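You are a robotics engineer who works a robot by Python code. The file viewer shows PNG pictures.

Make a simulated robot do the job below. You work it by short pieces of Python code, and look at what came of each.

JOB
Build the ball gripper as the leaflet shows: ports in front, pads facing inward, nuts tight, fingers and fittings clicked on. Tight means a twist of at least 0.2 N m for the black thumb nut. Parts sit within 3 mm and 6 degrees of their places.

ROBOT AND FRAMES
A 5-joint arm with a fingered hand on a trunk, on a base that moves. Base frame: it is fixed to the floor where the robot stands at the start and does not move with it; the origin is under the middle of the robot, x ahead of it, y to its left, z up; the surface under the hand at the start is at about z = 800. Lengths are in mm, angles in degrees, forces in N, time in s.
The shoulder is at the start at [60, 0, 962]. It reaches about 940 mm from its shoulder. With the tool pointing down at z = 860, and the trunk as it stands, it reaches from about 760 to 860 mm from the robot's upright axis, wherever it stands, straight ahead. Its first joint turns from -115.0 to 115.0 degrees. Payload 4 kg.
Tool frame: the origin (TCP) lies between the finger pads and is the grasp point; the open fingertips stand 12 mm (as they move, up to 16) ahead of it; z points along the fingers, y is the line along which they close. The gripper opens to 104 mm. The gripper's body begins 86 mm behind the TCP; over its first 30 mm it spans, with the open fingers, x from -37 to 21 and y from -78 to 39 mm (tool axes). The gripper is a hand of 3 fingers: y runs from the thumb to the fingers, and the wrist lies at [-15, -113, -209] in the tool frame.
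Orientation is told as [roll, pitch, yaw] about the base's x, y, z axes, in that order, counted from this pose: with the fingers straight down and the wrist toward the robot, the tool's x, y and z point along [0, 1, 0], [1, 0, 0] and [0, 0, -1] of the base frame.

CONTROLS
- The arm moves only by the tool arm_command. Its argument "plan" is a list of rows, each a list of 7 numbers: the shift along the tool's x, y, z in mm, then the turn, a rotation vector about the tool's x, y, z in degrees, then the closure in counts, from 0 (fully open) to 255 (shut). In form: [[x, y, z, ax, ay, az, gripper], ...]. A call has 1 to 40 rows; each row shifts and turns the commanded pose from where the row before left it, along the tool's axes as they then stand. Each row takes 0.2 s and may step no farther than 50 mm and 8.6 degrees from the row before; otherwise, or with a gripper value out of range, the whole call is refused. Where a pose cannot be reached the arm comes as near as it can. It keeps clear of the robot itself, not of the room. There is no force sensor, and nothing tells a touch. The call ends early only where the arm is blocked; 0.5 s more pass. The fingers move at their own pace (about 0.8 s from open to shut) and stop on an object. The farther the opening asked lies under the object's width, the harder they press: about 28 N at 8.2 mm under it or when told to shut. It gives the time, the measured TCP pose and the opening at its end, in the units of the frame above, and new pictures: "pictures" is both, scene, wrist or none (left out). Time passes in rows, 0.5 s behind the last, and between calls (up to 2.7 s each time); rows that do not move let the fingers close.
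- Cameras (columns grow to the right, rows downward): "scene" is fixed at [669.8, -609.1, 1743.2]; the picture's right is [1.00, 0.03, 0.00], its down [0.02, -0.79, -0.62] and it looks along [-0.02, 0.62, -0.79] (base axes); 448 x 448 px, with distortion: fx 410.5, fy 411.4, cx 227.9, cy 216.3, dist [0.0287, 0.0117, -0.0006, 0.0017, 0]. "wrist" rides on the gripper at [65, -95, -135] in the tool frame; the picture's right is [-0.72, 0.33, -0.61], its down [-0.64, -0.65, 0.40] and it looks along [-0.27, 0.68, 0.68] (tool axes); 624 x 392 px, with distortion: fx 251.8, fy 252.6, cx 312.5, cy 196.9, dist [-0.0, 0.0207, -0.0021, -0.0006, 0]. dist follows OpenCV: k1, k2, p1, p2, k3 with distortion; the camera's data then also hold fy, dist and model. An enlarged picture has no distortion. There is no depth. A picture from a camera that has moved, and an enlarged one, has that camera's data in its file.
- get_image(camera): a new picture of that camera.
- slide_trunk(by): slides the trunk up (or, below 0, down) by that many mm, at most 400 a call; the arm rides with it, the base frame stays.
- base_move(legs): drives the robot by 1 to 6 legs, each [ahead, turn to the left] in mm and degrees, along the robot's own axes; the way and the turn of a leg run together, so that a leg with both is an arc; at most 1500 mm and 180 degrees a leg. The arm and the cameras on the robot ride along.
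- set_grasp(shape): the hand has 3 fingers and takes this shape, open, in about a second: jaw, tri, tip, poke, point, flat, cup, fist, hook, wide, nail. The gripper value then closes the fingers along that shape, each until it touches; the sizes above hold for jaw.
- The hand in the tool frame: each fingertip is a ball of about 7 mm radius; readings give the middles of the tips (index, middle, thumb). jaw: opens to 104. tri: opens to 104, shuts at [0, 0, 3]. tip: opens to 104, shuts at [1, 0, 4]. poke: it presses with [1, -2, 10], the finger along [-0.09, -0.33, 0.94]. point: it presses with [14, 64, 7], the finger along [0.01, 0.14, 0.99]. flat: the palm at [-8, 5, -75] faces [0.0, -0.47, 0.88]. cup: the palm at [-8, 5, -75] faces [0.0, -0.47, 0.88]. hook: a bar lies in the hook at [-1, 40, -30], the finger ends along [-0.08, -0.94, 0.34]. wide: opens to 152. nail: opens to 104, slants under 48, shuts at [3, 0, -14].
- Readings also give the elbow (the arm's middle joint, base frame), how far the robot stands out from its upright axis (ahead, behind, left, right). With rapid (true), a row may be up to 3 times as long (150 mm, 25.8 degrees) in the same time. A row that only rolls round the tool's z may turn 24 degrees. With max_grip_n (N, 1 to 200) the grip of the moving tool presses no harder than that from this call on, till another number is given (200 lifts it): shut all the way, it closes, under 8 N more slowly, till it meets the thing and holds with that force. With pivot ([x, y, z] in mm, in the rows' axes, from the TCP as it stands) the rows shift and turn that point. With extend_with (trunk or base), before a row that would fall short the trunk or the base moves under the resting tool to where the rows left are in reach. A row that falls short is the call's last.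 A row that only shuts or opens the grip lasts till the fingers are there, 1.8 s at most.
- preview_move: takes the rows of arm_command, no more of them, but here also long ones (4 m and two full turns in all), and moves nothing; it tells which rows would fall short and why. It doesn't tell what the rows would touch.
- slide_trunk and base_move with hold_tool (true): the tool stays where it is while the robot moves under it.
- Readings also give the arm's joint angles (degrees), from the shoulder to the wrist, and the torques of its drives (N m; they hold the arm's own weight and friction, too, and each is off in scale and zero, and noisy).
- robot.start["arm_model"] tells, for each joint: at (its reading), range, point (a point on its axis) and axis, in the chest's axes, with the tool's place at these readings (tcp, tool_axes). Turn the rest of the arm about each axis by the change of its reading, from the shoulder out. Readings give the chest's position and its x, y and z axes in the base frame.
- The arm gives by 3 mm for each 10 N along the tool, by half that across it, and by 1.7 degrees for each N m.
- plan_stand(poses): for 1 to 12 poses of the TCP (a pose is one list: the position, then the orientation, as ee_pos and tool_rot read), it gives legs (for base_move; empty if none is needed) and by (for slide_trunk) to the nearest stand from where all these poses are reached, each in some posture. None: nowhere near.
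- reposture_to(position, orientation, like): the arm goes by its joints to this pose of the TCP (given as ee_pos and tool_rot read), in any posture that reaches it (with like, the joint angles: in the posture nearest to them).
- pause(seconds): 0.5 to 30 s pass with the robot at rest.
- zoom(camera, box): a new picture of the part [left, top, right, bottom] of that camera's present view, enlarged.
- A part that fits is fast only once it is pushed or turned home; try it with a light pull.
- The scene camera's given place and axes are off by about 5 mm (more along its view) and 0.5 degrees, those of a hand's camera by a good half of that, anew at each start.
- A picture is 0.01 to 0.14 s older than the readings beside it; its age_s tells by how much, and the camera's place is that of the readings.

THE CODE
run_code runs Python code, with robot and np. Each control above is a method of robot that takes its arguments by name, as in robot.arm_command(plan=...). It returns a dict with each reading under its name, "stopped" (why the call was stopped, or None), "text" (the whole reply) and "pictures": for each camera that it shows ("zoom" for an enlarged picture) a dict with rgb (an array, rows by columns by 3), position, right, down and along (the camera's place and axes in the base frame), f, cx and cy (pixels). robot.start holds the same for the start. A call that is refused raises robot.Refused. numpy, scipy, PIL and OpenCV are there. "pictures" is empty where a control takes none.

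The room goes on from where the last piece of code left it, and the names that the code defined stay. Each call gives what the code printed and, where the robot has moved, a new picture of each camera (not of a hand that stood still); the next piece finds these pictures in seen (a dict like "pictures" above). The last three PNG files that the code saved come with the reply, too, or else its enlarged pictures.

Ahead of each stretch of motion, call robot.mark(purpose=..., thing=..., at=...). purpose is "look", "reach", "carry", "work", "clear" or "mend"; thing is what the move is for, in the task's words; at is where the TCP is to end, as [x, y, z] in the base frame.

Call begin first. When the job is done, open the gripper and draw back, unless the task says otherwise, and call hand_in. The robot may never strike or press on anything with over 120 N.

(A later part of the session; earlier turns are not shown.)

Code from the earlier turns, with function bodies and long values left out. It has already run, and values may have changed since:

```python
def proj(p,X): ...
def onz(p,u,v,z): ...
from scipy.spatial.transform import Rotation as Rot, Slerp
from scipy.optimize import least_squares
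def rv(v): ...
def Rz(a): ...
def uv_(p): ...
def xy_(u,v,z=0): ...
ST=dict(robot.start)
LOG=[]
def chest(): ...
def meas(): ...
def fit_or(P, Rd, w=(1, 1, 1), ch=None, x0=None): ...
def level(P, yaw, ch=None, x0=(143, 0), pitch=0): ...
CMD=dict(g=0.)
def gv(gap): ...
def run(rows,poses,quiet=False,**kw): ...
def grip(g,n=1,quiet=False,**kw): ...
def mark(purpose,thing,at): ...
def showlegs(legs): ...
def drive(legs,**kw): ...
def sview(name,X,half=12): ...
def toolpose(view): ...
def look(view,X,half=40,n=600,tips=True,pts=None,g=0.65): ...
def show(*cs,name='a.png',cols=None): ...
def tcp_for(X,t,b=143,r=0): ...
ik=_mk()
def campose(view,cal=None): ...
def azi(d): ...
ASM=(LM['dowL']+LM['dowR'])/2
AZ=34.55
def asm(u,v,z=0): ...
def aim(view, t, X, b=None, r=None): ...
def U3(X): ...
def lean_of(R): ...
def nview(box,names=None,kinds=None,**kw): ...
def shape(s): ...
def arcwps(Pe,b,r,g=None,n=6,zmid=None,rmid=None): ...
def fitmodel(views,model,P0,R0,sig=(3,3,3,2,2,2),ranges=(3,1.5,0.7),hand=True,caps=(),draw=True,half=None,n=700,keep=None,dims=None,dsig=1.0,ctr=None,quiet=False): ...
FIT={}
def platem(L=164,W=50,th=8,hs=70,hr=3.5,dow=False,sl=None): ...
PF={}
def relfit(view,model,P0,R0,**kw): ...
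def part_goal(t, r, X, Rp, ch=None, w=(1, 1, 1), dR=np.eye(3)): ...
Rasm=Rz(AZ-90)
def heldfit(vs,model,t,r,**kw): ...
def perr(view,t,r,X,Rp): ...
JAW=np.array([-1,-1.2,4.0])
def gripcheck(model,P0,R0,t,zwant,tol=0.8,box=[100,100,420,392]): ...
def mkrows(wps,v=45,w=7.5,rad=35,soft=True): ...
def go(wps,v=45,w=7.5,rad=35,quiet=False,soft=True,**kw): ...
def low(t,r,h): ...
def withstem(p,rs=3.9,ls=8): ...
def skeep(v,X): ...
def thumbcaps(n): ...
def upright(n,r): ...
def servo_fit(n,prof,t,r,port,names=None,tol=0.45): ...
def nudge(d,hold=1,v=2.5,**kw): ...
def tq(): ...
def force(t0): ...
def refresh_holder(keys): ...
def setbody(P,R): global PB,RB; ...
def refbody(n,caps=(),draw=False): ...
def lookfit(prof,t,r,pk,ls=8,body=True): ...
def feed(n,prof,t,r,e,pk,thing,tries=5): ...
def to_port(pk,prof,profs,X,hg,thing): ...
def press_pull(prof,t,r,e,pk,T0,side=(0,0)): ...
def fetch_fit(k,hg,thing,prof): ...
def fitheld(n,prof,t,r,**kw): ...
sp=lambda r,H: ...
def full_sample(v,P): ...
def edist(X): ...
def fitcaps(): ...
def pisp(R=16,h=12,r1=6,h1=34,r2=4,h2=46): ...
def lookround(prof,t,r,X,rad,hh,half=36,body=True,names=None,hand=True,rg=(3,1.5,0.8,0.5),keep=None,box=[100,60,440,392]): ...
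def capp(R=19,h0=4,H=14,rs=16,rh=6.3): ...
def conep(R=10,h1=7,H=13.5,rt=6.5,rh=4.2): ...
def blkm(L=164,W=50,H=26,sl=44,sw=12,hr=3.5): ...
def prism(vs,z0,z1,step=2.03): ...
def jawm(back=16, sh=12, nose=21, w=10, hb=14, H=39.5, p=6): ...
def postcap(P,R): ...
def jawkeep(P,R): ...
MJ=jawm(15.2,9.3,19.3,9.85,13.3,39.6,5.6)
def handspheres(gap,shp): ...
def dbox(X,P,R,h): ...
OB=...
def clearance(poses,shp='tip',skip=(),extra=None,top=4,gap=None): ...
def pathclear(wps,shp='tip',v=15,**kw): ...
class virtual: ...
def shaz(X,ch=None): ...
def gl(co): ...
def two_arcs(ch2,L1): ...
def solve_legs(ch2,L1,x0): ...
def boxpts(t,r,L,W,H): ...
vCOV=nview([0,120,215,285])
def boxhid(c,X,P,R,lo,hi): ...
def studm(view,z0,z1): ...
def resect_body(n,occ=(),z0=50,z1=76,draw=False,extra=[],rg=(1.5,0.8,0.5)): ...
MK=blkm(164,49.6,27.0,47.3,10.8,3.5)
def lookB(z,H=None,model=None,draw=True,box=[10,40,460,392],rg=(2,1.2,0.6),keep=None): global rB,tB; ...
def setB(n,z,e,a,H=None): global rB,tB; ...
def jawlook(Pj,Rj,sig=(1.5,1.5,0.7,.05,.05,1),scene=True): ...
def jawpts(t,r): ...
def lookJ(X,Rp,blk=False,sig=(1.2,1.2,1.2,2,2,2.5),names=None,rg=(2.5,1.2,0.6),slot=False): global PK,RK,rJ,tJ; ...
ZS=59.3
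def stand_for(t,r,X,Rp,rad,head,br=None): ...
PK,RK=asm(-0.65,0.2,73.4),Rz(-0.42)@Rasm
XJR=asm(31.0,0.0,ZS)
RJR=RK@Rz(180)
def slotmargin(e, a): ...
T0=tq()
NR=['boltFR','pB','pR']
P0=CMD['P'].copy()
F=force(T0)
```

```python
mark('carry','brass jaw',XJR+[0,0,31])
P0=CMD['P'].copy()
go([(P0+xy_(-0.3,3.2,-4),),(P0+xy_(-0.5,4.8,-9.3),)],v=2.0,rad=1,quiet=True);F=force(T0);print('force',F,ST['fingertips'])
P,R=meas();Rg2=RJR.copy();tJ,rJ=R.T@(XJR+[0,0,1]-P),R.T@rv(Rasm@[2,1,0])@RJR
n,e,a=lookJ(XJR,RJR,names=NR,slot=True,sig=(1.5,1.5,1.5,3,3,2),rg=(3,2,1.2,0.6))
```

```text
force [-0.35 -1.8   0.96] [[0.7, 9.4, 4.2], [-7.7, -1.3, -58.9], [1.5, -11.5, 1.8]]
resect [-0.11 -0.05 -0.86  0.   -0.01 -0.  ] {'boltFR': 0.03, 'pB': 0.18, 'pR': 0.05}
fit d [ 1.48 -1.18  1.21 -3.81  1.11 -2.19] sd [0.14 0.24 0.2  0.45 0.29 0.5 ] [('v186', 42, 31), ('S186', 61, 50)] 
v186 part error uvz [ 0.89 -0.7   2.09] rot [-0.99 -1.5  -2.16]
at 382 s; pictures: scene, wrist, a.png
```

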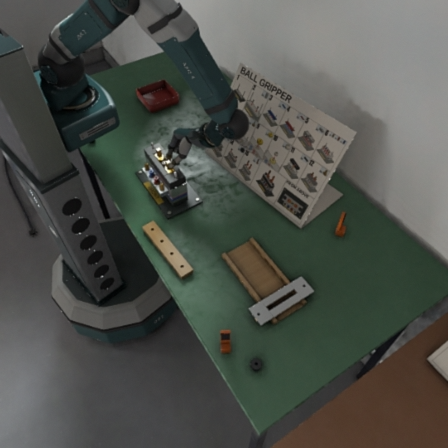

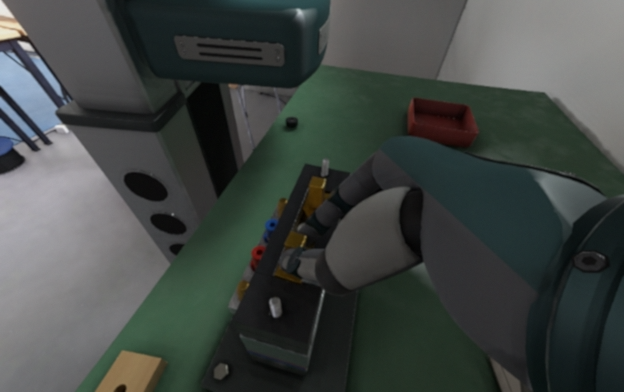

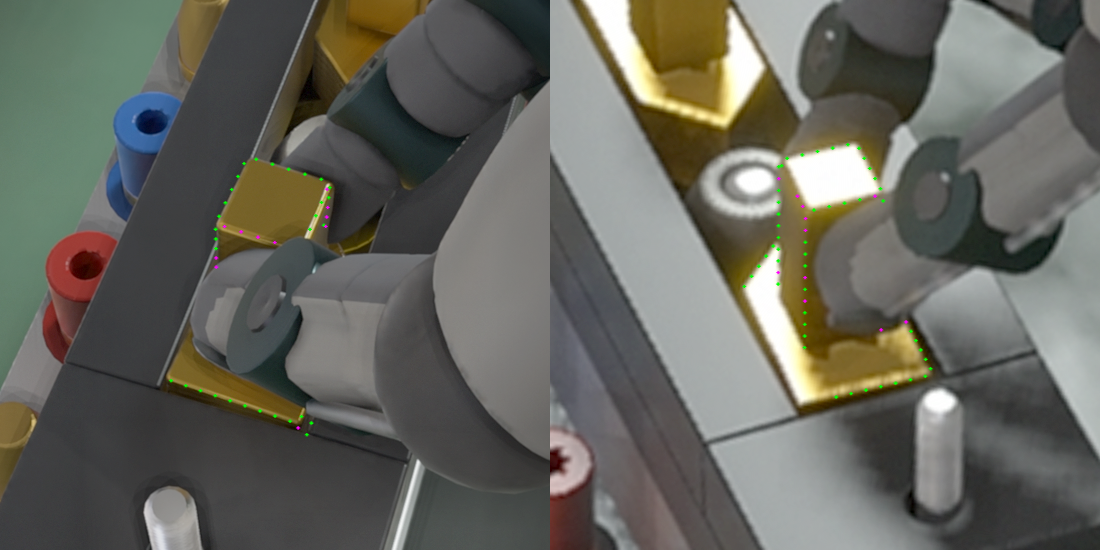

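```python
P0=CMD['P'].copy();OB['postR']=(asm(31.5,0,79),Rasm,np.array([6,6,20.]))
mark('clear','brass jaw',P0+[0,0,60])
grip(gv(21),quiet=True)
go([(P0+[0,0,25],),(P0+xy_(25,5,68),CMD['b']-4,CMD['r']+6)],v=26,quiet=True)
def covm(L=164,W=50,th=5.7,sl=44,sw=6.8):return platem(L,W,th,70,3.55,sl=(sl,sw))
print(PF['cover'])
PC,RC=PF['cover'][:2];print(U3(PC),azi(RC[:,0])-AZ,azi(RC[:,1])-AZ)
sview('Scov',[PC+RC@[s*90,t*35,0] for s in(-1,1) for t in(-1,1)],8)
PC,RC=fitmodel(['Scov',vCOV],covm,PC,RC,dims=[164,50,5.7,44,6.8],sig=(2,2,1,.3,.3,1),ranges=(2.5,1.2,0.6),hand=False,n=650);print(U3(PC),azi(RC[:,0])-AZ)
```

```text
(array([ 789.91, -132.32,  820.97]), array([[ 0.82, -0.57, -0.  ],
       [ 0.57,  0.82,  0.  ],
       [-0.  , -0.  ,  1.  ]]))
[556.96 575.56 820.97] 0.06543997065378448 90.06544882944925
fit d [-0.1  -0.26  0.44  0.33  0.3  -0.06] sd [0.04 0.04 0.07 0.14 0.12 0.03] [('Scov', 304, 301), ('v151', 214, 182)] [163.72  49.81   5.9   43.94   6.78]
[557.12 575.33 821.41] 0.010032851324432102
at 385 s; pictures: scene, wrist, a.png
```

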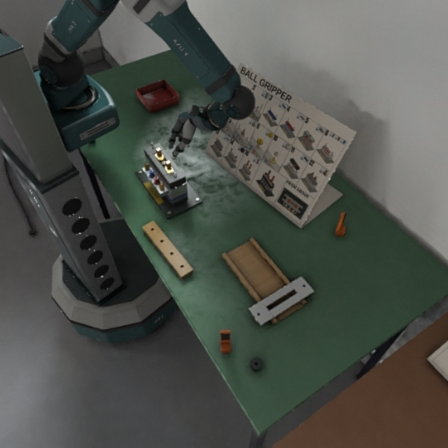

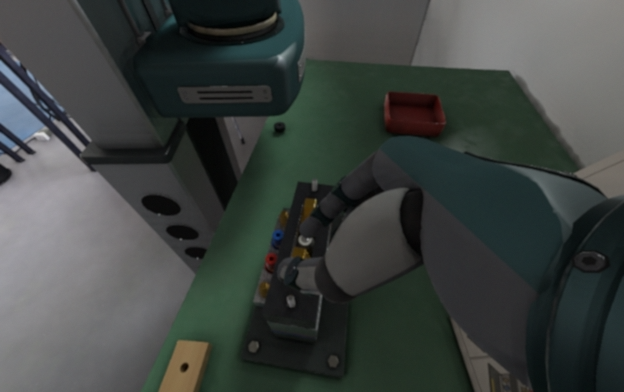

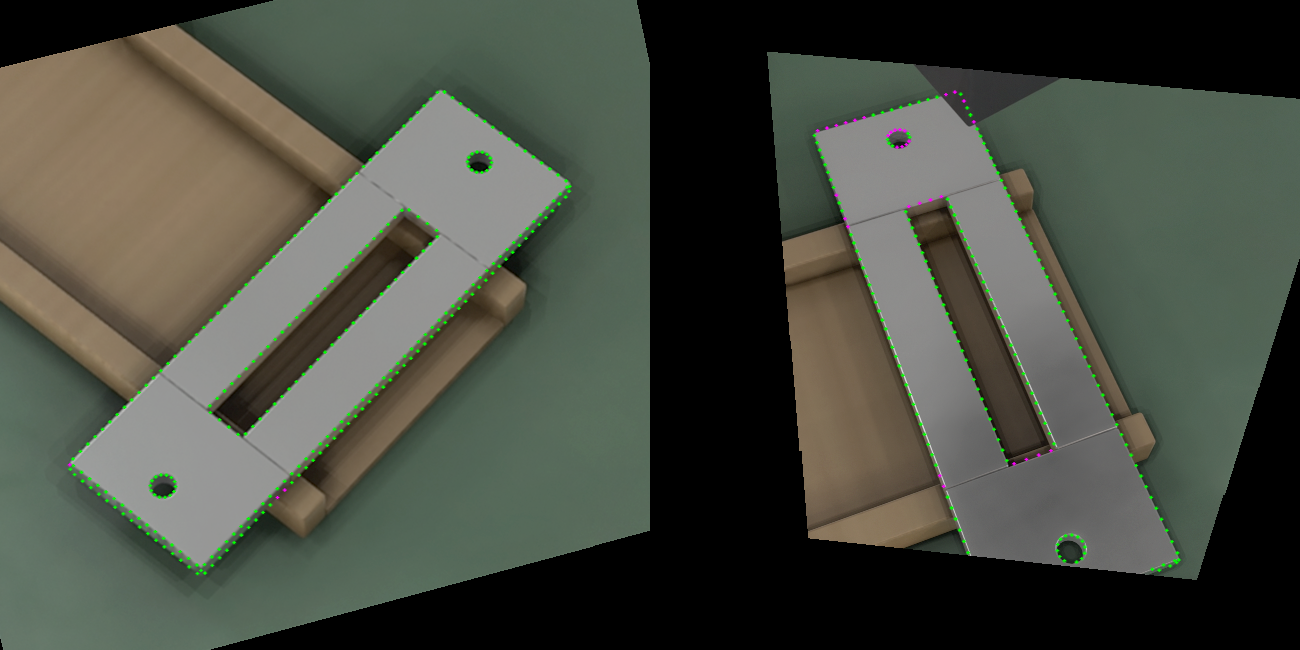

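```python
MC=covm(163.8,49.8,5.9,43.95,6.8)
def fitjaws(vs,draw=True):
    out=[];ims=[]
    for X,Rp in((asm(-31.5,0,ZS),RK),(asm(31.5,0,ZS),RK@Rz(180))):
        k0=jawkeep(X,Rp);oth=ASM*[2,2,0]-X*[1,1,-1]
        def k(v,Xm):
            c=campose(v)[0];Xw=X+Xm@Rp.T;return k0(v,Xm)&(Xm[:,2]>12.5)&~boxhid(c,Xw,oth,Rp,(-7,-7,10),(7,7,41))
        P,R=fitmodel(vs,MJ,X,Rp,sig=(1.2,1,1,.3,.3,2),ranges=(2,1,0.5),keep=k,n=420,half=30,ctr=[0,0,26],draw=draw);ims+=FIT['ims']
        print('jaw',Rasm.T@(P-ASM),'yaw',azi(Rp.T@R[:,0]).round(2));out.append((P,R))
    if draw:show(*ims,cols=len(vs))
    return out
n=nview([200,150,400,392],['boltFR','boltBR','studR','studL','pB','pR']);sn='S'+n[1:];sview(sn,[asm(-90,0,70),asm(90,0,70),asm(0,0,100)],12)
JS=fitjaws([n,sn])
```

```text
resect [-1.34 -1.33 -0.18 -0.04  0.05  0.02] {'boltFR': 0.06, 'boltBR': 0.04, 'studR': 1.2, 'studL': 0.74, 'pB': 0.06, 'pR': 0.1}
fit d [ 1.65 -0.61  0.86  0.19 -0.13 -0.45] sd [0.12 0.18 0.17 0.24 0.21 0.41] [('v187', 52, 44), ('S187', 86, 74)] 
jaw [-30.06   1.01  60.16] yaw -0.45
fit d [-0.47  0.38  1.16  0.04 -0.09 -2.86] sd [0.1  0.22 0.23 0.25 0.2  0.49] [('v187', 20, 18), ('S187', 87, 64)] 
jaw [30.92 -0.18 60.46] yaw -2.87
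at 385 s; pictures: a.png
```

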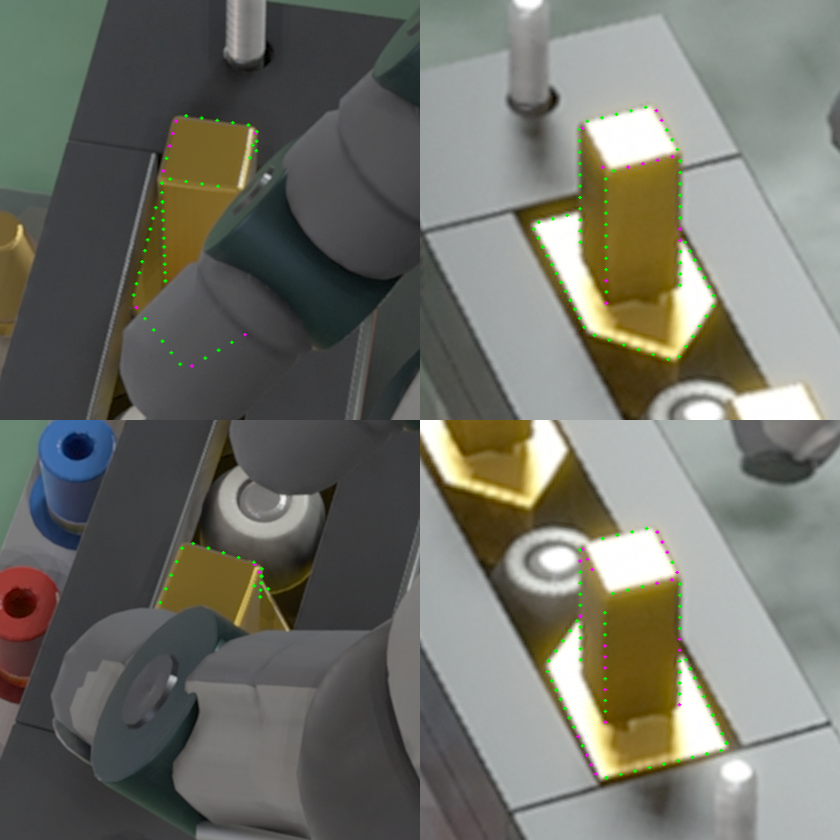

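```python
RC=Rz(azi(RC[:,0])-180);PC=np.r_[PC[:2],821.2]   # x along -v, y along +u: the closing line
print(azi(RC[:,1])-AZ)
Xg=PC+[0,0,-2.9];br=level(Xg,azi(RC[:,1]));Pg=tcp_for(Xg,JAW,*br);br=level(Pg,azi(RC[:,1]));Pg=tcp_for(Xg,JAW,*br)
Rg_=ik(Pg,*br)[1];print(br,lean_of(Rg_),ik(Pg,*br)[0],ik(Pg+[0,0,60],*br)[0],'tips below top',[PC[2]-(Pg+Rg_@t)[2] for t in([6,30,4],[-11,30,4],[0,-30,2.8])])
mark('reach','silver cover',Pg)
shape('jaw')
wp=[(xy_(300,545,975),178,-45,gv(85)),(Pg+xy_(-45,-8,75),*br,gv(68)),(Pg+[0,0,22],*br,gv(66))]
rows,poses=mkrows(wp,v=45,w=8.2,rad=50);print(len(rows))
if pathclear(wp,'jaw',rad=50)>8:
    run(rows,poses,max_grip_n=22)
    n=nview([100,100,420,392]);P1,R1=fitmodel([n],MC,PC,RC,sig=(2,2,1,.2,.2,.5),ranges=(3,1.5,0.7),n=700)
    P,R=toolpose(n);print(R1.T@(P+R@JAW-P1),R1.T@R[:,1])
```

```text
-89.98996714867556
[141.92  15.97] 9.776402215356686 [87.68 71.92 53.59 16.41 15.97] [87.68 65.05 56.73 20.14 15.97] tips below top [np.float64(1.7113745595528371), np.float64(4.598036364617883), np.float64(1.547622855708596)]
26
clearance [('cover', (17.0, 'tip1')), ('table', (30.3, 'tip1')), ('postR', (37.6, 'tip0')), ('studR', (42.0, 'tip0'))]
t 392.0 P [ 790.3 -131.4  841.8] uv [556.42 576.4 ] P-cmd [-0.45  1.99 -2.61] rot err [0.1  0.04 0.04] gap 66.6 tips [[5.5, 39.8, 4.1], [-11.3, 40.3, 4.8], [0.6, -41.2, 3.2]] stop None
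fit d [-0.4   1.05  0.19 -0.07  0.03  0.03] sd [0.1  0.07 0.14 0.17 0.12 0.09] [('v188', 198, 192)] 
[ 0.05  0.76 17.36] [ 0.  1. -0.]
at 392 s; pictures: scene, wrist, a.png
```

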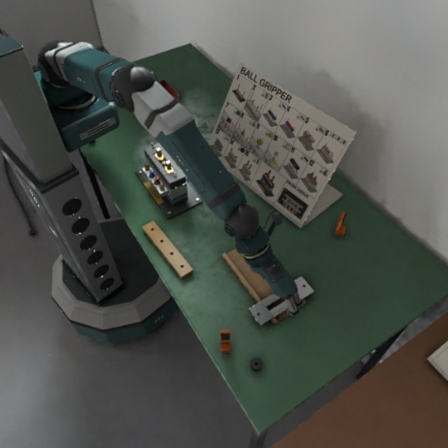

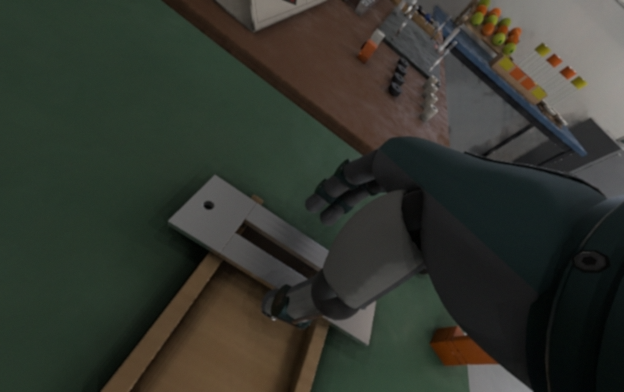

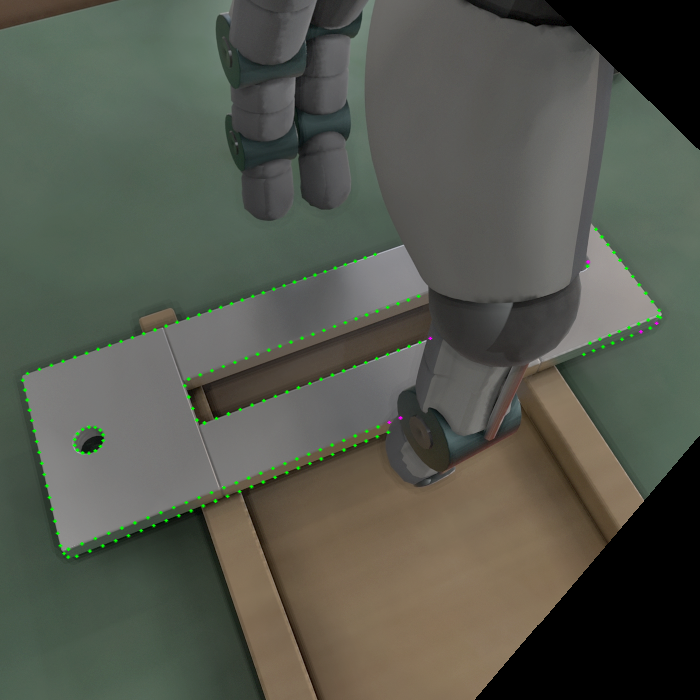

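```python
vFB=nview([420,310,520,392])
Q=aim(n,JAW,P1+[0,0,-3.1]);Q=CMD['P']+(Q-CMD['P'])*[0.7,0.7,1]+[0,0,-0.8]
go([(Q,)],v=9)
n,tB,rB,gp=gripcheck(MC,P1,R1,JAW,-3.1,tol=0.8,box=[100,100,420,392])
P,R=toolpose(n);print([ (rB.T@(np.array(t)-tB)).round(1) for t in ST['fingertips']])
```

```text
t 393.1 P [ 789.8 -132.7  821.9] uv [557.21 575.25] P-cmd [-0.67  0.25 -1.25] rot err [0.18 0.09 0.02] gap 66.6 tips [[5.5, 39.8, 4.1], [-11.3, 40.3, 4.8], [0.6, -41.2, 3.2]] stop None
fit d [ 0.35 -0.29  0.34 -0.01  0.02 -0.04] sd [0.08 0.07 0.12 0.09 0.08 0.07] [('v190', 202, 192)] 
grip point [ 0.41  0.46 -3.78] y axis [-0.  1. -0.]
[array([-6.1, 41.5, -2.8]), array([10.4, 42. , -6.4]), array([ -1. , -39.5,  -2.6])]
at 393 s; pictures: scene, wrist, a.png
```

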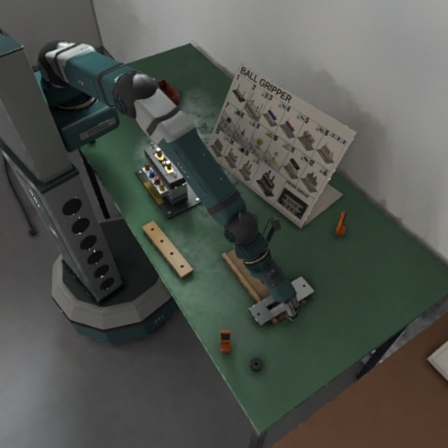

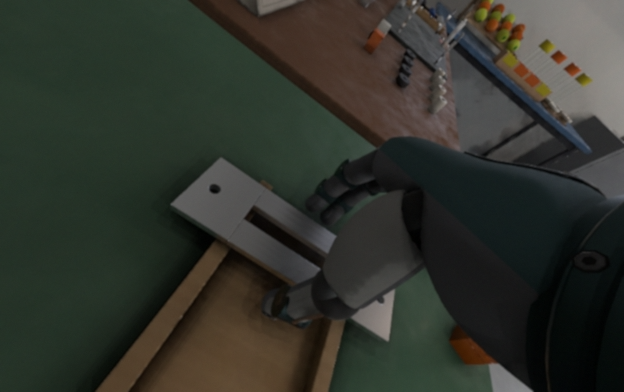

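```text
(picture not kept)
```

```python
nudge([0,0,1.0],v=2)
n=nview([100,100,420,392]);tB,rB=relfit(n,MC,P1,R1,sig=(2,2,2,.1,.1,.3),draw=False);gp=rB.T@(JAW-tB);print(gp)
if -3.6<gp[2]<-2.0:
    grip(255,max_grip_n=22)
    n=nview([100,100,420,392]);tB,rB=relfit(n,MC,P1,R1,sig=(2,2,2,1.5,1.5,1.5),n=700);P,R=toolpose(n)
    print([ (rB.T@(np.array(t)-tB)).round(1) for t in ST['fingertips']],Rot.from_matrix(R@rB@R1.T).as_rotvec(degrees=True))
```

```text
fit d [ 0.24  0.46 -0.3  -0.01  0.02 -0.07] sd [0.08 0.07 0.12 0.09 0.08 0.06] [('v191', 201, 192)] 
[-0.17  0.08 -1.81]
at 394 s; pictures: scene, wrist, a.png
```

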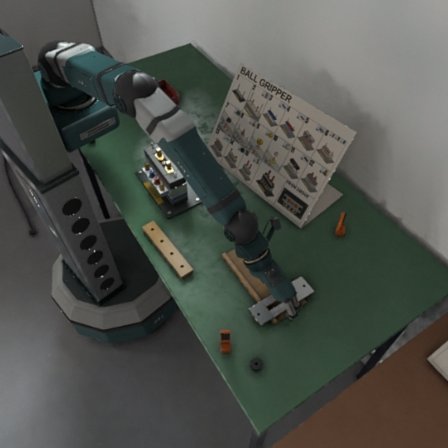

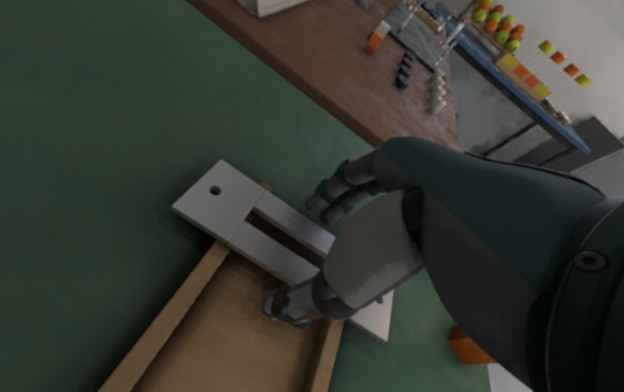

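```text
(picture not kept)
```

```python
nudge([0,0,-0.55],v=2)
n=nview([100,100,420,392]);tB,rB=relfit(n,MC,P1,R1,sig=(2,2,2,.1,.1,.3),draw=False);gp=rB.T@(JAW-tB);print(gp)
if -3.8<gp[2]<-1.7:
    grip(255,max_grip_n=22)
    n=nview([100,100,420,392]);tB,rB=relfit(n,MC,P1,R1,sig=(2,2,2,1.5,1.5,1.5),n=700);P,R=toolpose(n)
    print([ (rB.T@(np.array(t)-tB)).round(1) for t in ST['fingertips']],Rot.from_matrix(R@rB@R1.T).as_rotvec(degrees=True))
```

```text
fit d [ 0.07 -0.31 -0.56 -0.01  0.02 -0.11] sd [0.08 0.07 0.12 0.09 0.08 0.07] [('v192', 202, 192)] 
[ 0.37  0.59 -3.41]
t 396.1 P [ 790.2 -132.8  821.4] uv [557.52 575.52] P-cmd [-0.27  0.15 -2.2 ] rot err [0.1  0.04 0.02] gap 41.9 tips [[6.4, 28.3, 4.2], [-10.9, 27.9, 3.7], [-0.2, -31.2, 3.0]] stop None
fit d [-0.22  0.16 -0.51 -0.14  0.09 -0.13] sd [0.17 0.07 0.18 0.31 0.14 0.13] [('v193', 203, 181)] 
[array([-7.2, 30.9, -2. ]), array([10. , 30.5, -4.5]), array([ -0.4, -28.6,  -1.9])] [-0.14  0.09 -0.13]
at 396 s; pictures: scene, wrist, a.png
```

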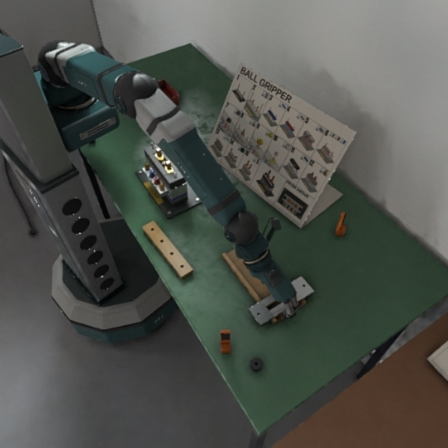

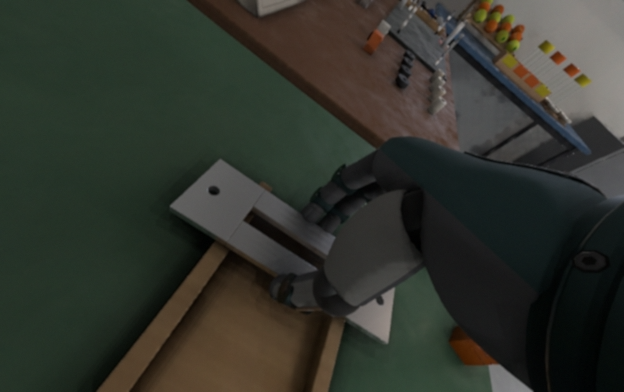

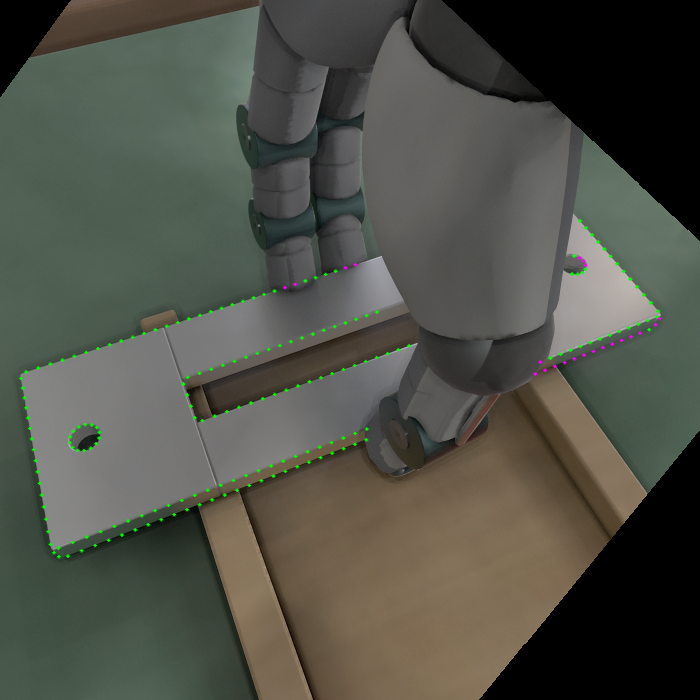

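```python
HB=5.9;MK_=MK
Xtop=asm(0,0,73.5+HB);RT_=Rz(-0.3)@Rasm
OB.pop('cover')
c,h=chest();Sh=c+Rz(h)@[60,0,0];Pl=Sh+Rz(AZ-75)@[510,0,0];Pl[2]=980
P0=CMD['P'].copy();wp=[(P0+[0,0,55],),(P0*0.6+Pl*0.4+[0,0,65],),(Pl,)]
mark('carry','silver cover',Xtop+[0,0,1])
if pathclear(wp,'jaw',extra=boxpts(tB,rB,164,50,6),gap=44,skip=('table',))>10:
    go(wp,v=38)
    n=nview([100,100,420,392]);sn='S'+n[1:];P,R=toolpose(n);sview(sn,[P+R@(tB+rB@[s*90,t*30,0]) for s in(-1,1) for t in(-1,1)],8)
    t2,r2=heldfit([n,sn],MC,tB,rB,sig=(2,2,2,3,3,3),n=600);print(t2,Rot.from_matrix(R@r2@rB.T@R.T).as_rotvec(degrees=True));tB,rB=t2,r2
    brB=upright(n,rB);chG,a_=stand_for(tB,rB,Xtop,RT_,500,56,tuple(brB));print(brB,a_,uv_(chG[0]))
    for L1 in(-200,-260,-320):
        legs=solve_legs(chG,L1,[70,-250,-25]);print(legs);showlegs(legs)
```

```text
clearance [('fingB', (84.5, 'part')), ('studR', (140.1, 'thumb2')), ('stack', (142.5, 'thumb2')), ('leaflet', (162.1, 'part'))]
t 399.0 P [600.   36.8 979.1] uv [309.97 515.05] P-cmd [ 0.22 -1.29 -0.9 ] rot err [ 0.04  0.12 -0.24] gap 41.2 tips [[6.4, 28.3, 4.2], [-10.9, 27.9, 3.7], [-0.2, -31.2, 3.0]] stop None
fit d [-0.11 -0.04 -0.84  0.42 -1.03  0.43] sd [0.04 0.03 0.04 0.11 0.07 0.03] [('v194', 200, 166), ('S194', 209, 176)] 
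[-0.51 -2.61  1.82] [ 0.42 -1.03  0.43]
[142.31  14.71] 13.75206990017702 [230.95   5.04]
[[-200.0, 53.614423262199004], [-332.1156976026272, -7.9833940706911095]]
max v chest 487.0 column 307.0
hand [(249, 592), (169, 645), (76, 672), (197, 615), (316, 551), (431, 483)]
end [230.95   5.04] heading 56.0 shoulder [181.21  38.59]
[[-260.0, 58.5202238973783], [-277.08864760388354, -12.889194705870429]]
max v chest 483.0 column 303.0
hand [(247, 584), (166, 629), (74, 643), (197, 599), (316, 545), (431, 483)]
end [230.95   5.04] heading 56.0 shoulder [181.21  38.59]
[[-320.0, 63.37999012591651], [-222.06866435314328, -17.748960934408654]]
max v chest 479.0 column 299.0
hand [(245, 577), (164, 612), (76, 615), (199, 583), (318, 539), (431, 483)]
end [230.95   5.04] heading 56.0 shoulder [181.21  38.59]
at 399 s; pictures: scene, wrist, a.png
```

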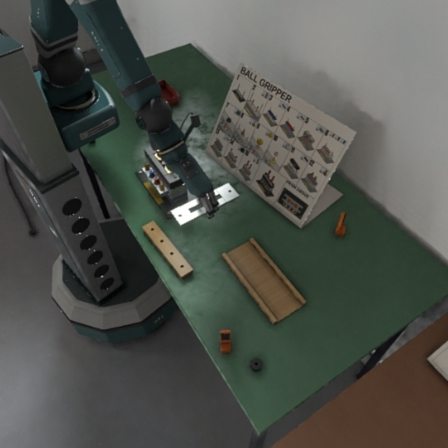

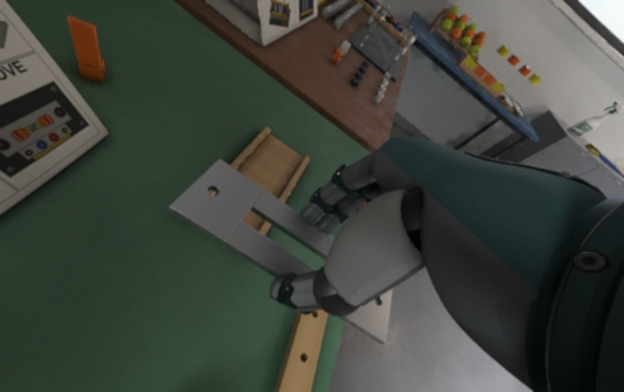

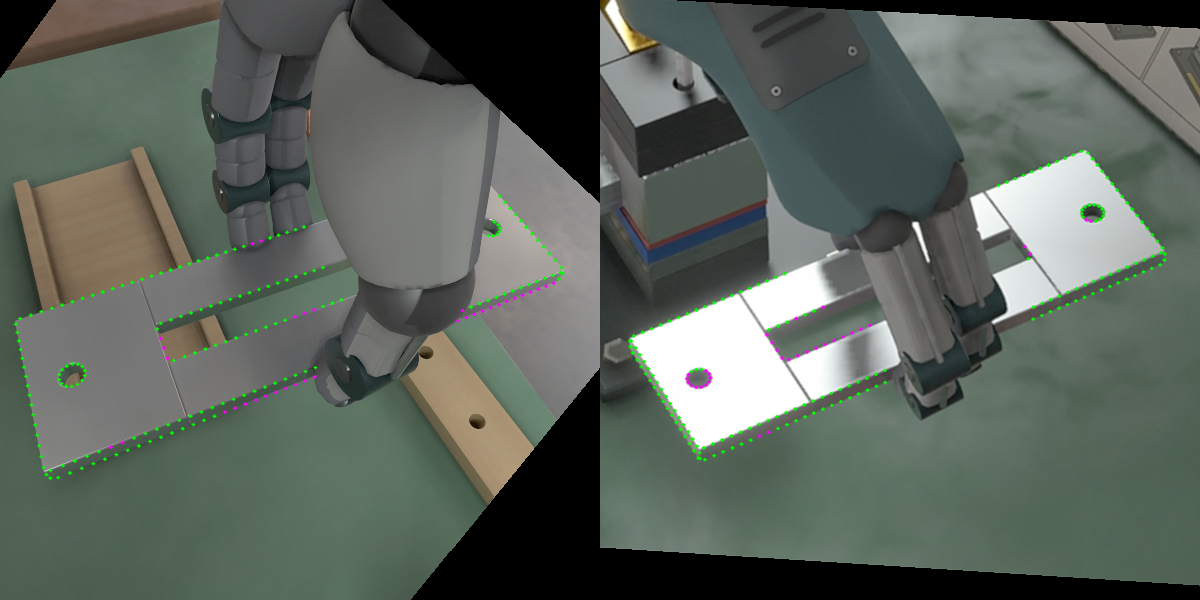

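```python
legs=solve_legs(chG,-260,[60,-270,-13]);legs=[[a*0.988,b*1.01] for a,b in legs]
drive(legs);print(uv_(chest()[0]-chG[0]))
Q,x,e=part_goal(low(tB,rB,HB),rB,asm(0,0.2,112),RT_,None,(1,1,0.01));print(x,Rasm.T@e)
wp=arcwps(Q+[0,0,22],*x,n=5,zmid=980)[:-1]+[(Q+[0,0,18],*x),(Q,*x)]
def lookC(z,draw=True,rg=(2,1.2,0.6),names=None):
    global tB,rB
    n=nview([100,100,440,392],names or ['boltFL','boltFR','labFL','labFR','pB','pR']);sn='S'+n[1:];P,R=toolpose(n);sview(sn,[P+R@(tB+rB@[s*90,0,dz]) for s in(-1,1) for dz in(25,-35)],8)
    tB,rB=heldfit([n,sn],MC,tB,rB,sig=(2,2,2,2,2,2),ranges=rg,n=650,draw=draw);e,a=perr(n,low(tB,rB,HB),rB,asm(0,0,z),Rasm);return n,e,a
if pathclear(wp,'jaw',extra=boxpts(tB,rB,164,50,6),gap=44,rad=15)>6:
    go(wp,v=40,rad=15);n,e,a=lookC(112)
```

```text
base [223.83   8.21] 1132.8 heading 55.51
t 404.2 P [643.4 -79.5 978.5] uv [430.37 484.84] P-cmd [0. 0. 0.] rot err [ 0.06 -0.11  0.21] gap 0.1 tips [[5.9, -1.1, 2.5], [-13.3, 2.1, 3.1], [-2.5, 5.9, -2.1]] stop None
[-7.12  3.17]
[142.37  14.71] [ 0.  -0.  -0.7]
clearance [('postL', (13.2, 'part')), ('postR', (13.4, 'part')), ('studL', (18.7, 'part')), ('studR', (18.7, 'part'))]
t 407.4 P [467.8 245.4 957.1] uv [ 63.18 524.47] P-cmd [ 0.46 -0.65  2.07] rot err [-0.15 -0.19  0.3 ] gap 0.1 tips [[5.6, -0.2, 2.9], [-12.2, 2.0, 2.9], [-2.5, 5.9, -2.1]] stop None
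resect [-0.11  0.13 -0.83  0.05 -0.09  0.03] {'boltFL': 0.07, 'boltFR': 0.11, 'labFL': 0.04, 'labFR': 0.08, 'pB': 0.18, 'pR': 0.22}
fit d [ 0.11 -0.44  0.13  0.91  0.02  0.46] sd [0.09 0.14 0.25 0.16 0.29 0.11] [('v195', 218, 158), ('S195', 175, 116)] 
v195 part error uvz [ 0.82 -0.15  1.79] rot [ 0.71  0.56 -0.27]
at 408 s; pictures: scene, wrist, a.png
```

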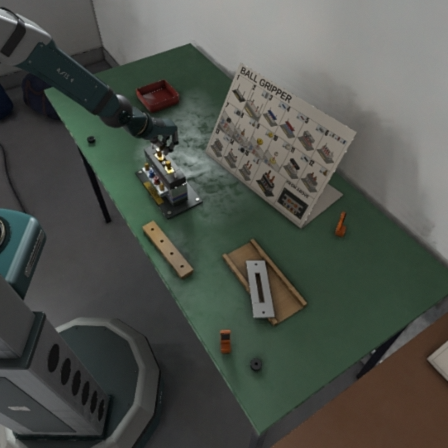

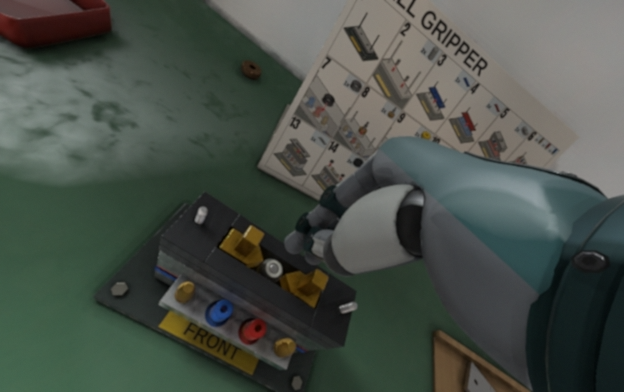

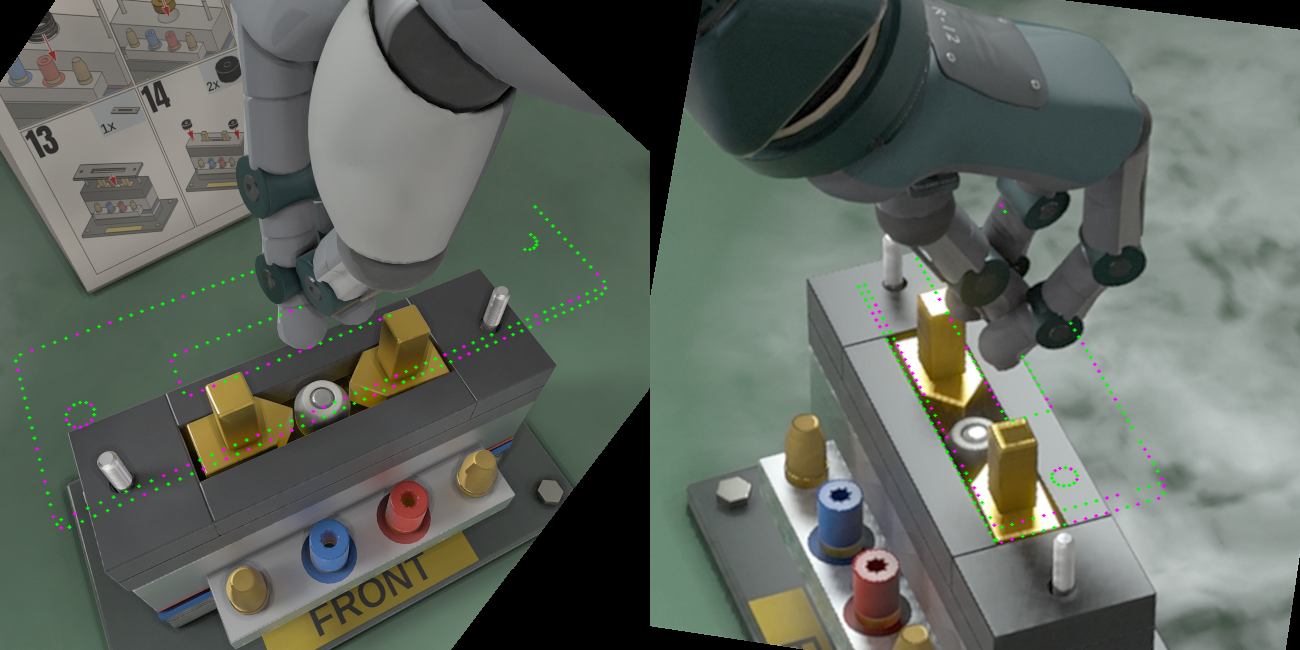

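```python
Xr=xy_(470,560,815)
sview('Sdrop',[Xr+xy_(a,b,0) for a in(-140,140) for b in(-100,100)],4)
show(look('Sdrop',Xr,150,900,tips=False),look('S',Xr,150,900,tips=False))
for l in LOG[-4:]:print(l['clock'],l['finger_gap'],l['fingertips'])
```

```text
396.1 41.9 [[6.4, 28.3, 4.2], [-10.9, 27.9, 3.7], [-0.2, -31.2, 3.0]]
399.0 41.2 [[6.4, 28.3, 4.2], [-10.9, 27.9, 3.7], [-0.2, -31.2, 3.0]]
404.2 0.1 [[5.9, -1.1, 2.5], [-13.3, 2.1, 3.1], [-2.5, 5.9, -2.1]]
407.4 0.1 [[5.6, -0.2, 2.9], [-12.2, 2.0, 2.9], [-2.5, 5.9, -2.1]]
at 408 s; pictures: a.png
```

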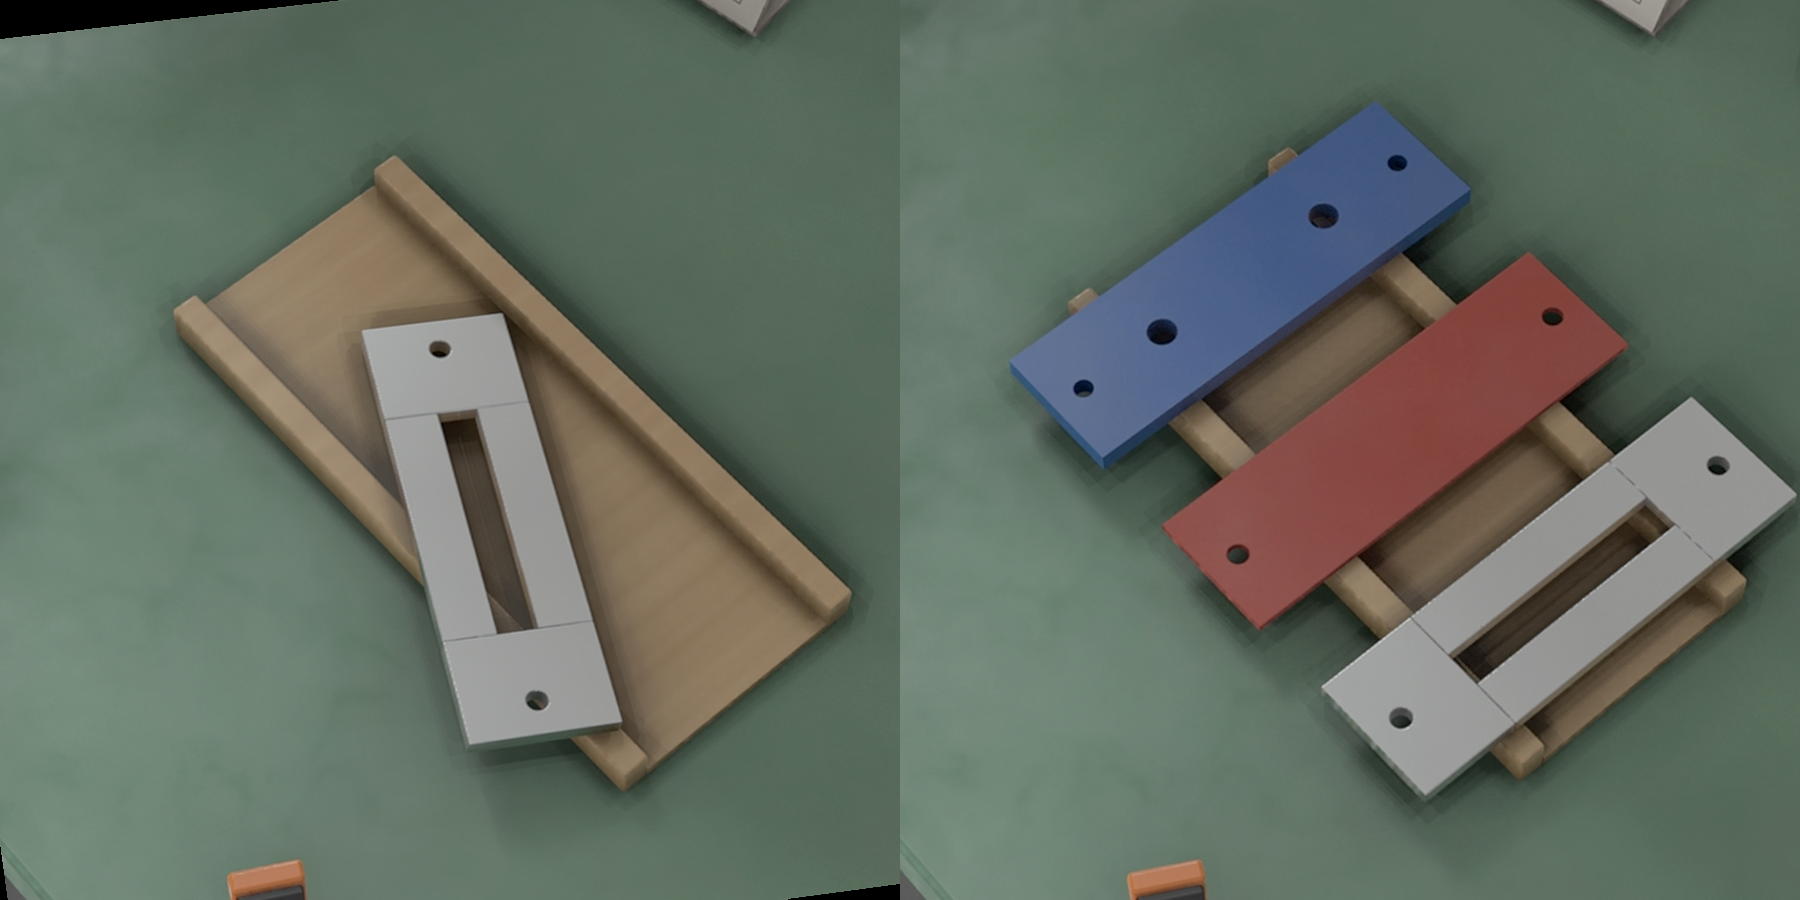

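```python
c=look('Sdrop',Xr,150,900,tips=False)
cor=[(362,330),(503,313),(621,721),(468,744)]
mod=np.array([[-82,-25,0],[-82,25,0],[82,25,0],[82,-25,0]],float)*[0.999,0.996,1]
def resid(x):return (proj(c,x[:3]+mod@rv(x[3:]).T)-cor).ravel()
g0=onz(c,488,527,818);d0=onz(c,545,732,818)-onz(c,432,321,818)
s=least_squares(resid,np.r_[g0,0,0,azi(d0)]);print(s.cost,U3(s.x[:3]),rv(s.x[3:])[:,2])
rail={k:U3(onz(c,*p,814.5)).round(1) for k,p in dict(fL0=(175,311),fL1=(195,296),fR0=(624,772),fR1=(645,753),bL0=(375,170),bL1=(395,156),bR0=(830,604),bR1=(850,589)).items()};print(rail)
c0=look('S',Xr,150,900,tips=False);print({k:U3(onz(c0,*p,814.5)).round(1) for k,p in dict(fL1=(188,289),fR0=(622,761),bL1=(388,148),bR1=(845,577)).items()})
Pd,Rd=fitmodel(['Sdrop'],MC,s.x[:3],rv(s.x[3:]),sig=(3,3,4,4,4,2),ranges=(2,1,0.5),hand=False,n=800);print(U3(Pd),Rasm.T@Rd)
print('corners (bottom)',[U3(Pd+Rd@(m+[0,0,-5.9])).round(1) for m in mod])
vD=nview([420,320,520,392])
```

```text
0.06458437803995307 [498.4  551.38 816.61] [0.1  0.07 0.99]
{'fL0': array([366.8, 525.4, 814.5]), 'fL1': array([366.5, 534.4, 814.5]), 'fR0': array([594.5, 524.5, 814.5]), 'fR1': array([594. , 533.9, 814.5]), 'bL0': array([366.9, 615.1, 814.5]), 'bL1': array([366.9, 624.3, 814.5]), 'bR0': array([594.6, 615.2, 814.5]), 'bR1': array([594.9, 623.9, 814.5])}
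{'fL1': array([362.7, 534.3, 814.5]), 'fR0': array([591.3, 526.5, 814.5]), 'bL1': array([362.7, 624.7, 814.5]), 'bR1': array([590.7, 625.8, 814.5])}
fit d [-0.2  -1.4   2.72 -0.09 -0.07  0.16] sd [0.08 0.61 1.14 0.15 0.28 0.04] [('Sdrop', 304, 297)] 
[499.44 550.43 819.33] [[ 0.88  0.48 -0.  ]
 [-0.47  0.87  0.13]
 [ 0.06 -0.11  0.99]]
corners (bottom) [array([415.6, 566.7, 811.1]), array([439.3, 610.1, 805.6]), array([583.3, 532.7, 815.9]), array([559.6, 489.2, 821.3])]
at 408 s; pictures: a.png
```

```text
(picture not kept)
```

```python
Pd=Pd-[0,0,0.3]+Rasm@[-0.15,0.1,0]*0
SG=15.0
def cover_goal(Pd,Rd,depth):
    Xg=Pd+Rd@[SG,0,-depth]
    Rdes=np.c_[-Rd[:,0],Rd[:,1],-Rd[:,2]]
    x,e=fit_or(Xg,Rdes,(1,1,1));Pg=tcp_for(Xg,JAW,*x);x,e=fit_or(Pg,Rdes,(1,1,1));return tcp_for(Xg,JAW,*x),x,e,Xg
Pg,br,e,Xg=cover_goal(Pd,Rd,3.6);print(br,Rasm.T@e,ik(Pg,*br)[0])
Rg_=ik(Pg,*br)[1]
for g_ in(58,50):
    print([U3(Pg+Rg_@t).round(1) for t in([6,g_/2+7,4.1],[-11,g_/2+7,4.1],[0,-g_/2-8,3])])
mark('mend','silver cover',Pg)
wp=[(CMD['P']+xy_(60,-5,22),None,None,gv(25)),(Pg+xy_(-70,-5,95),*br,gv(60)),(Pg+[0,0,45],*br,gv(60)),(Pg+[0,0,20],*br,gv(60))]
if pathclear(wp,'jaw')>6:
    go(wp,v=42,max_grip_n=16)
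    n=nview([100,100,420,392]);sn='S'+n[1:];sview(sn,[Pd+Rd@[s*90,t*30,0] for s in(-1,1) for t in(-1,1)],8)
    P1,R1=fitmodel([n],MC,Pd,Rd,sig=(2,2,2,1,1,.5),ranges=(3,1.5,0.7),n=800)
    P,R=toolpose(n);print(R1.T@(P+R@JAW-P1),R1.T@R[:,1],R1.T@R[:,2],U3(P1))
```

```text
[149.14  -7.54] [-0.15 -0.22 -0.15] [90.42 51.4  94.85  2.88 -7.54]
[array([524.3, 578.6, 811.7]), array([539.2, 570.5, 812.9]), array([494.6, 512.3, 821.3])]
[array([522.4, 575.1, 812.2]), array([537.3, 567. , 813.3]), array([496.5, 515.8, 820.8])]
clearance [('postR', (12.7, 'tip1')), ('table', (23.4, 'tip0')), ('postL', (26.4, 'tip0')), ('studR', (31.2, 'tip1'))]
t 411.0 P [ 740.4 -112.1  840.8] uv [512.23 546.24] P-cmd [1.05 0.82 0.64] rot err [-0.02 -0.04  0.21] gap 58.7 tips [[5.7, 37.3, 3.9], [-11.2, 36.9, 4.2], [0.1, -36.8, 3.1]] stop None
fit d [-0.51  0.48 -0.72 -0.02 -0.14  0.01] sd [0.14 0.09 0.32 0.24 0.27 0.1 ] [('v197', 209, 204)] 
[15.08 -0.28 18.01] [-0.  1. -0.] [ 0. -0. -1.] [498.75 550.28 818.31]
at 411 s; pictures: scene, wrist, a.png
```

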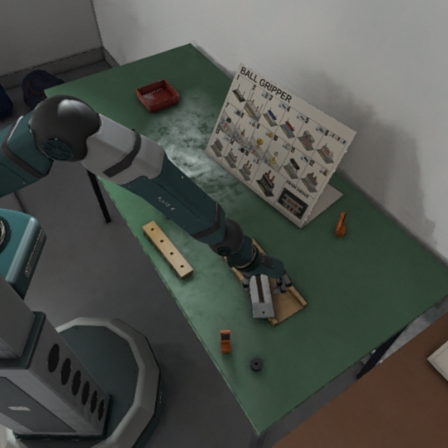

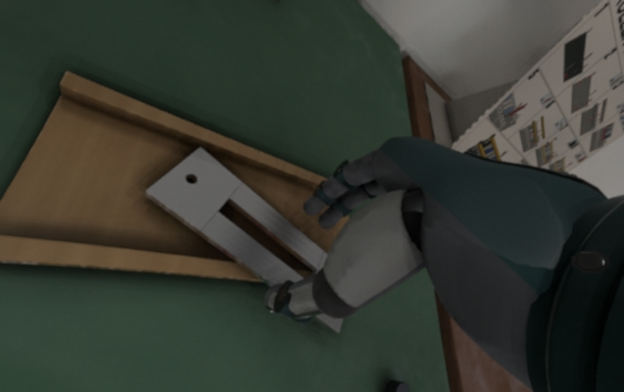

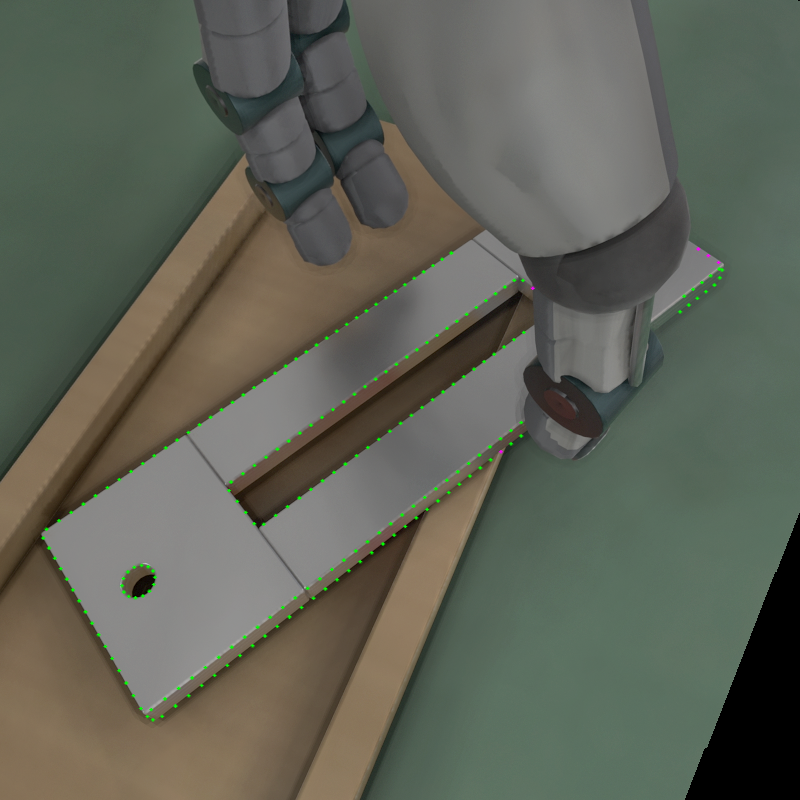

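```python
br=(CMD['b']-1.1,CMD['r']);T0=tq()
Q=aim(n,JAW,P1+R1@[SG,-0.3,-3.9],*br)
go([(Q,*br)],v=8);print(force(T0))
n=nview([100,100,420,392]);tB,rB=relfit(n,MC,P1,R1,sig=(2,2,2,.2,.2,.3),n=800)
print(rB.T@(JAW-tB),[ (rB.T@(np.array(t)-tB)).round(1) for t in ST['fingertips']])
```

```text
t 412.2 P [ 738.6 -112.   820. ] uv [511.13 544.82] P-cmd [1.54 2.47 1.55] rot err [-0.07 -0.35  0.28] gap 59.0 tips [[6.0, 35.7, 4.5], [-11.2, 36.9, 4.2], [0.1, -36.8, 3.1]] stop None
[0.35 0.61 1.64]
fit d [ 0.73  0.63  0.68 -0.07  0.1  -0.05] sd [0.12 0.08 0.22 0.14 0.15 0.08] [('v198', 199, 179)] 
[15.1  -0.8  -3.87] [array([ 8.2, 36.1, -3.5]), array([25.4, 37.3, -3.1]), array([ 13.9, -36.4,  -3.9])]
at 412 s; pictures: scene, wrist, a.png
```

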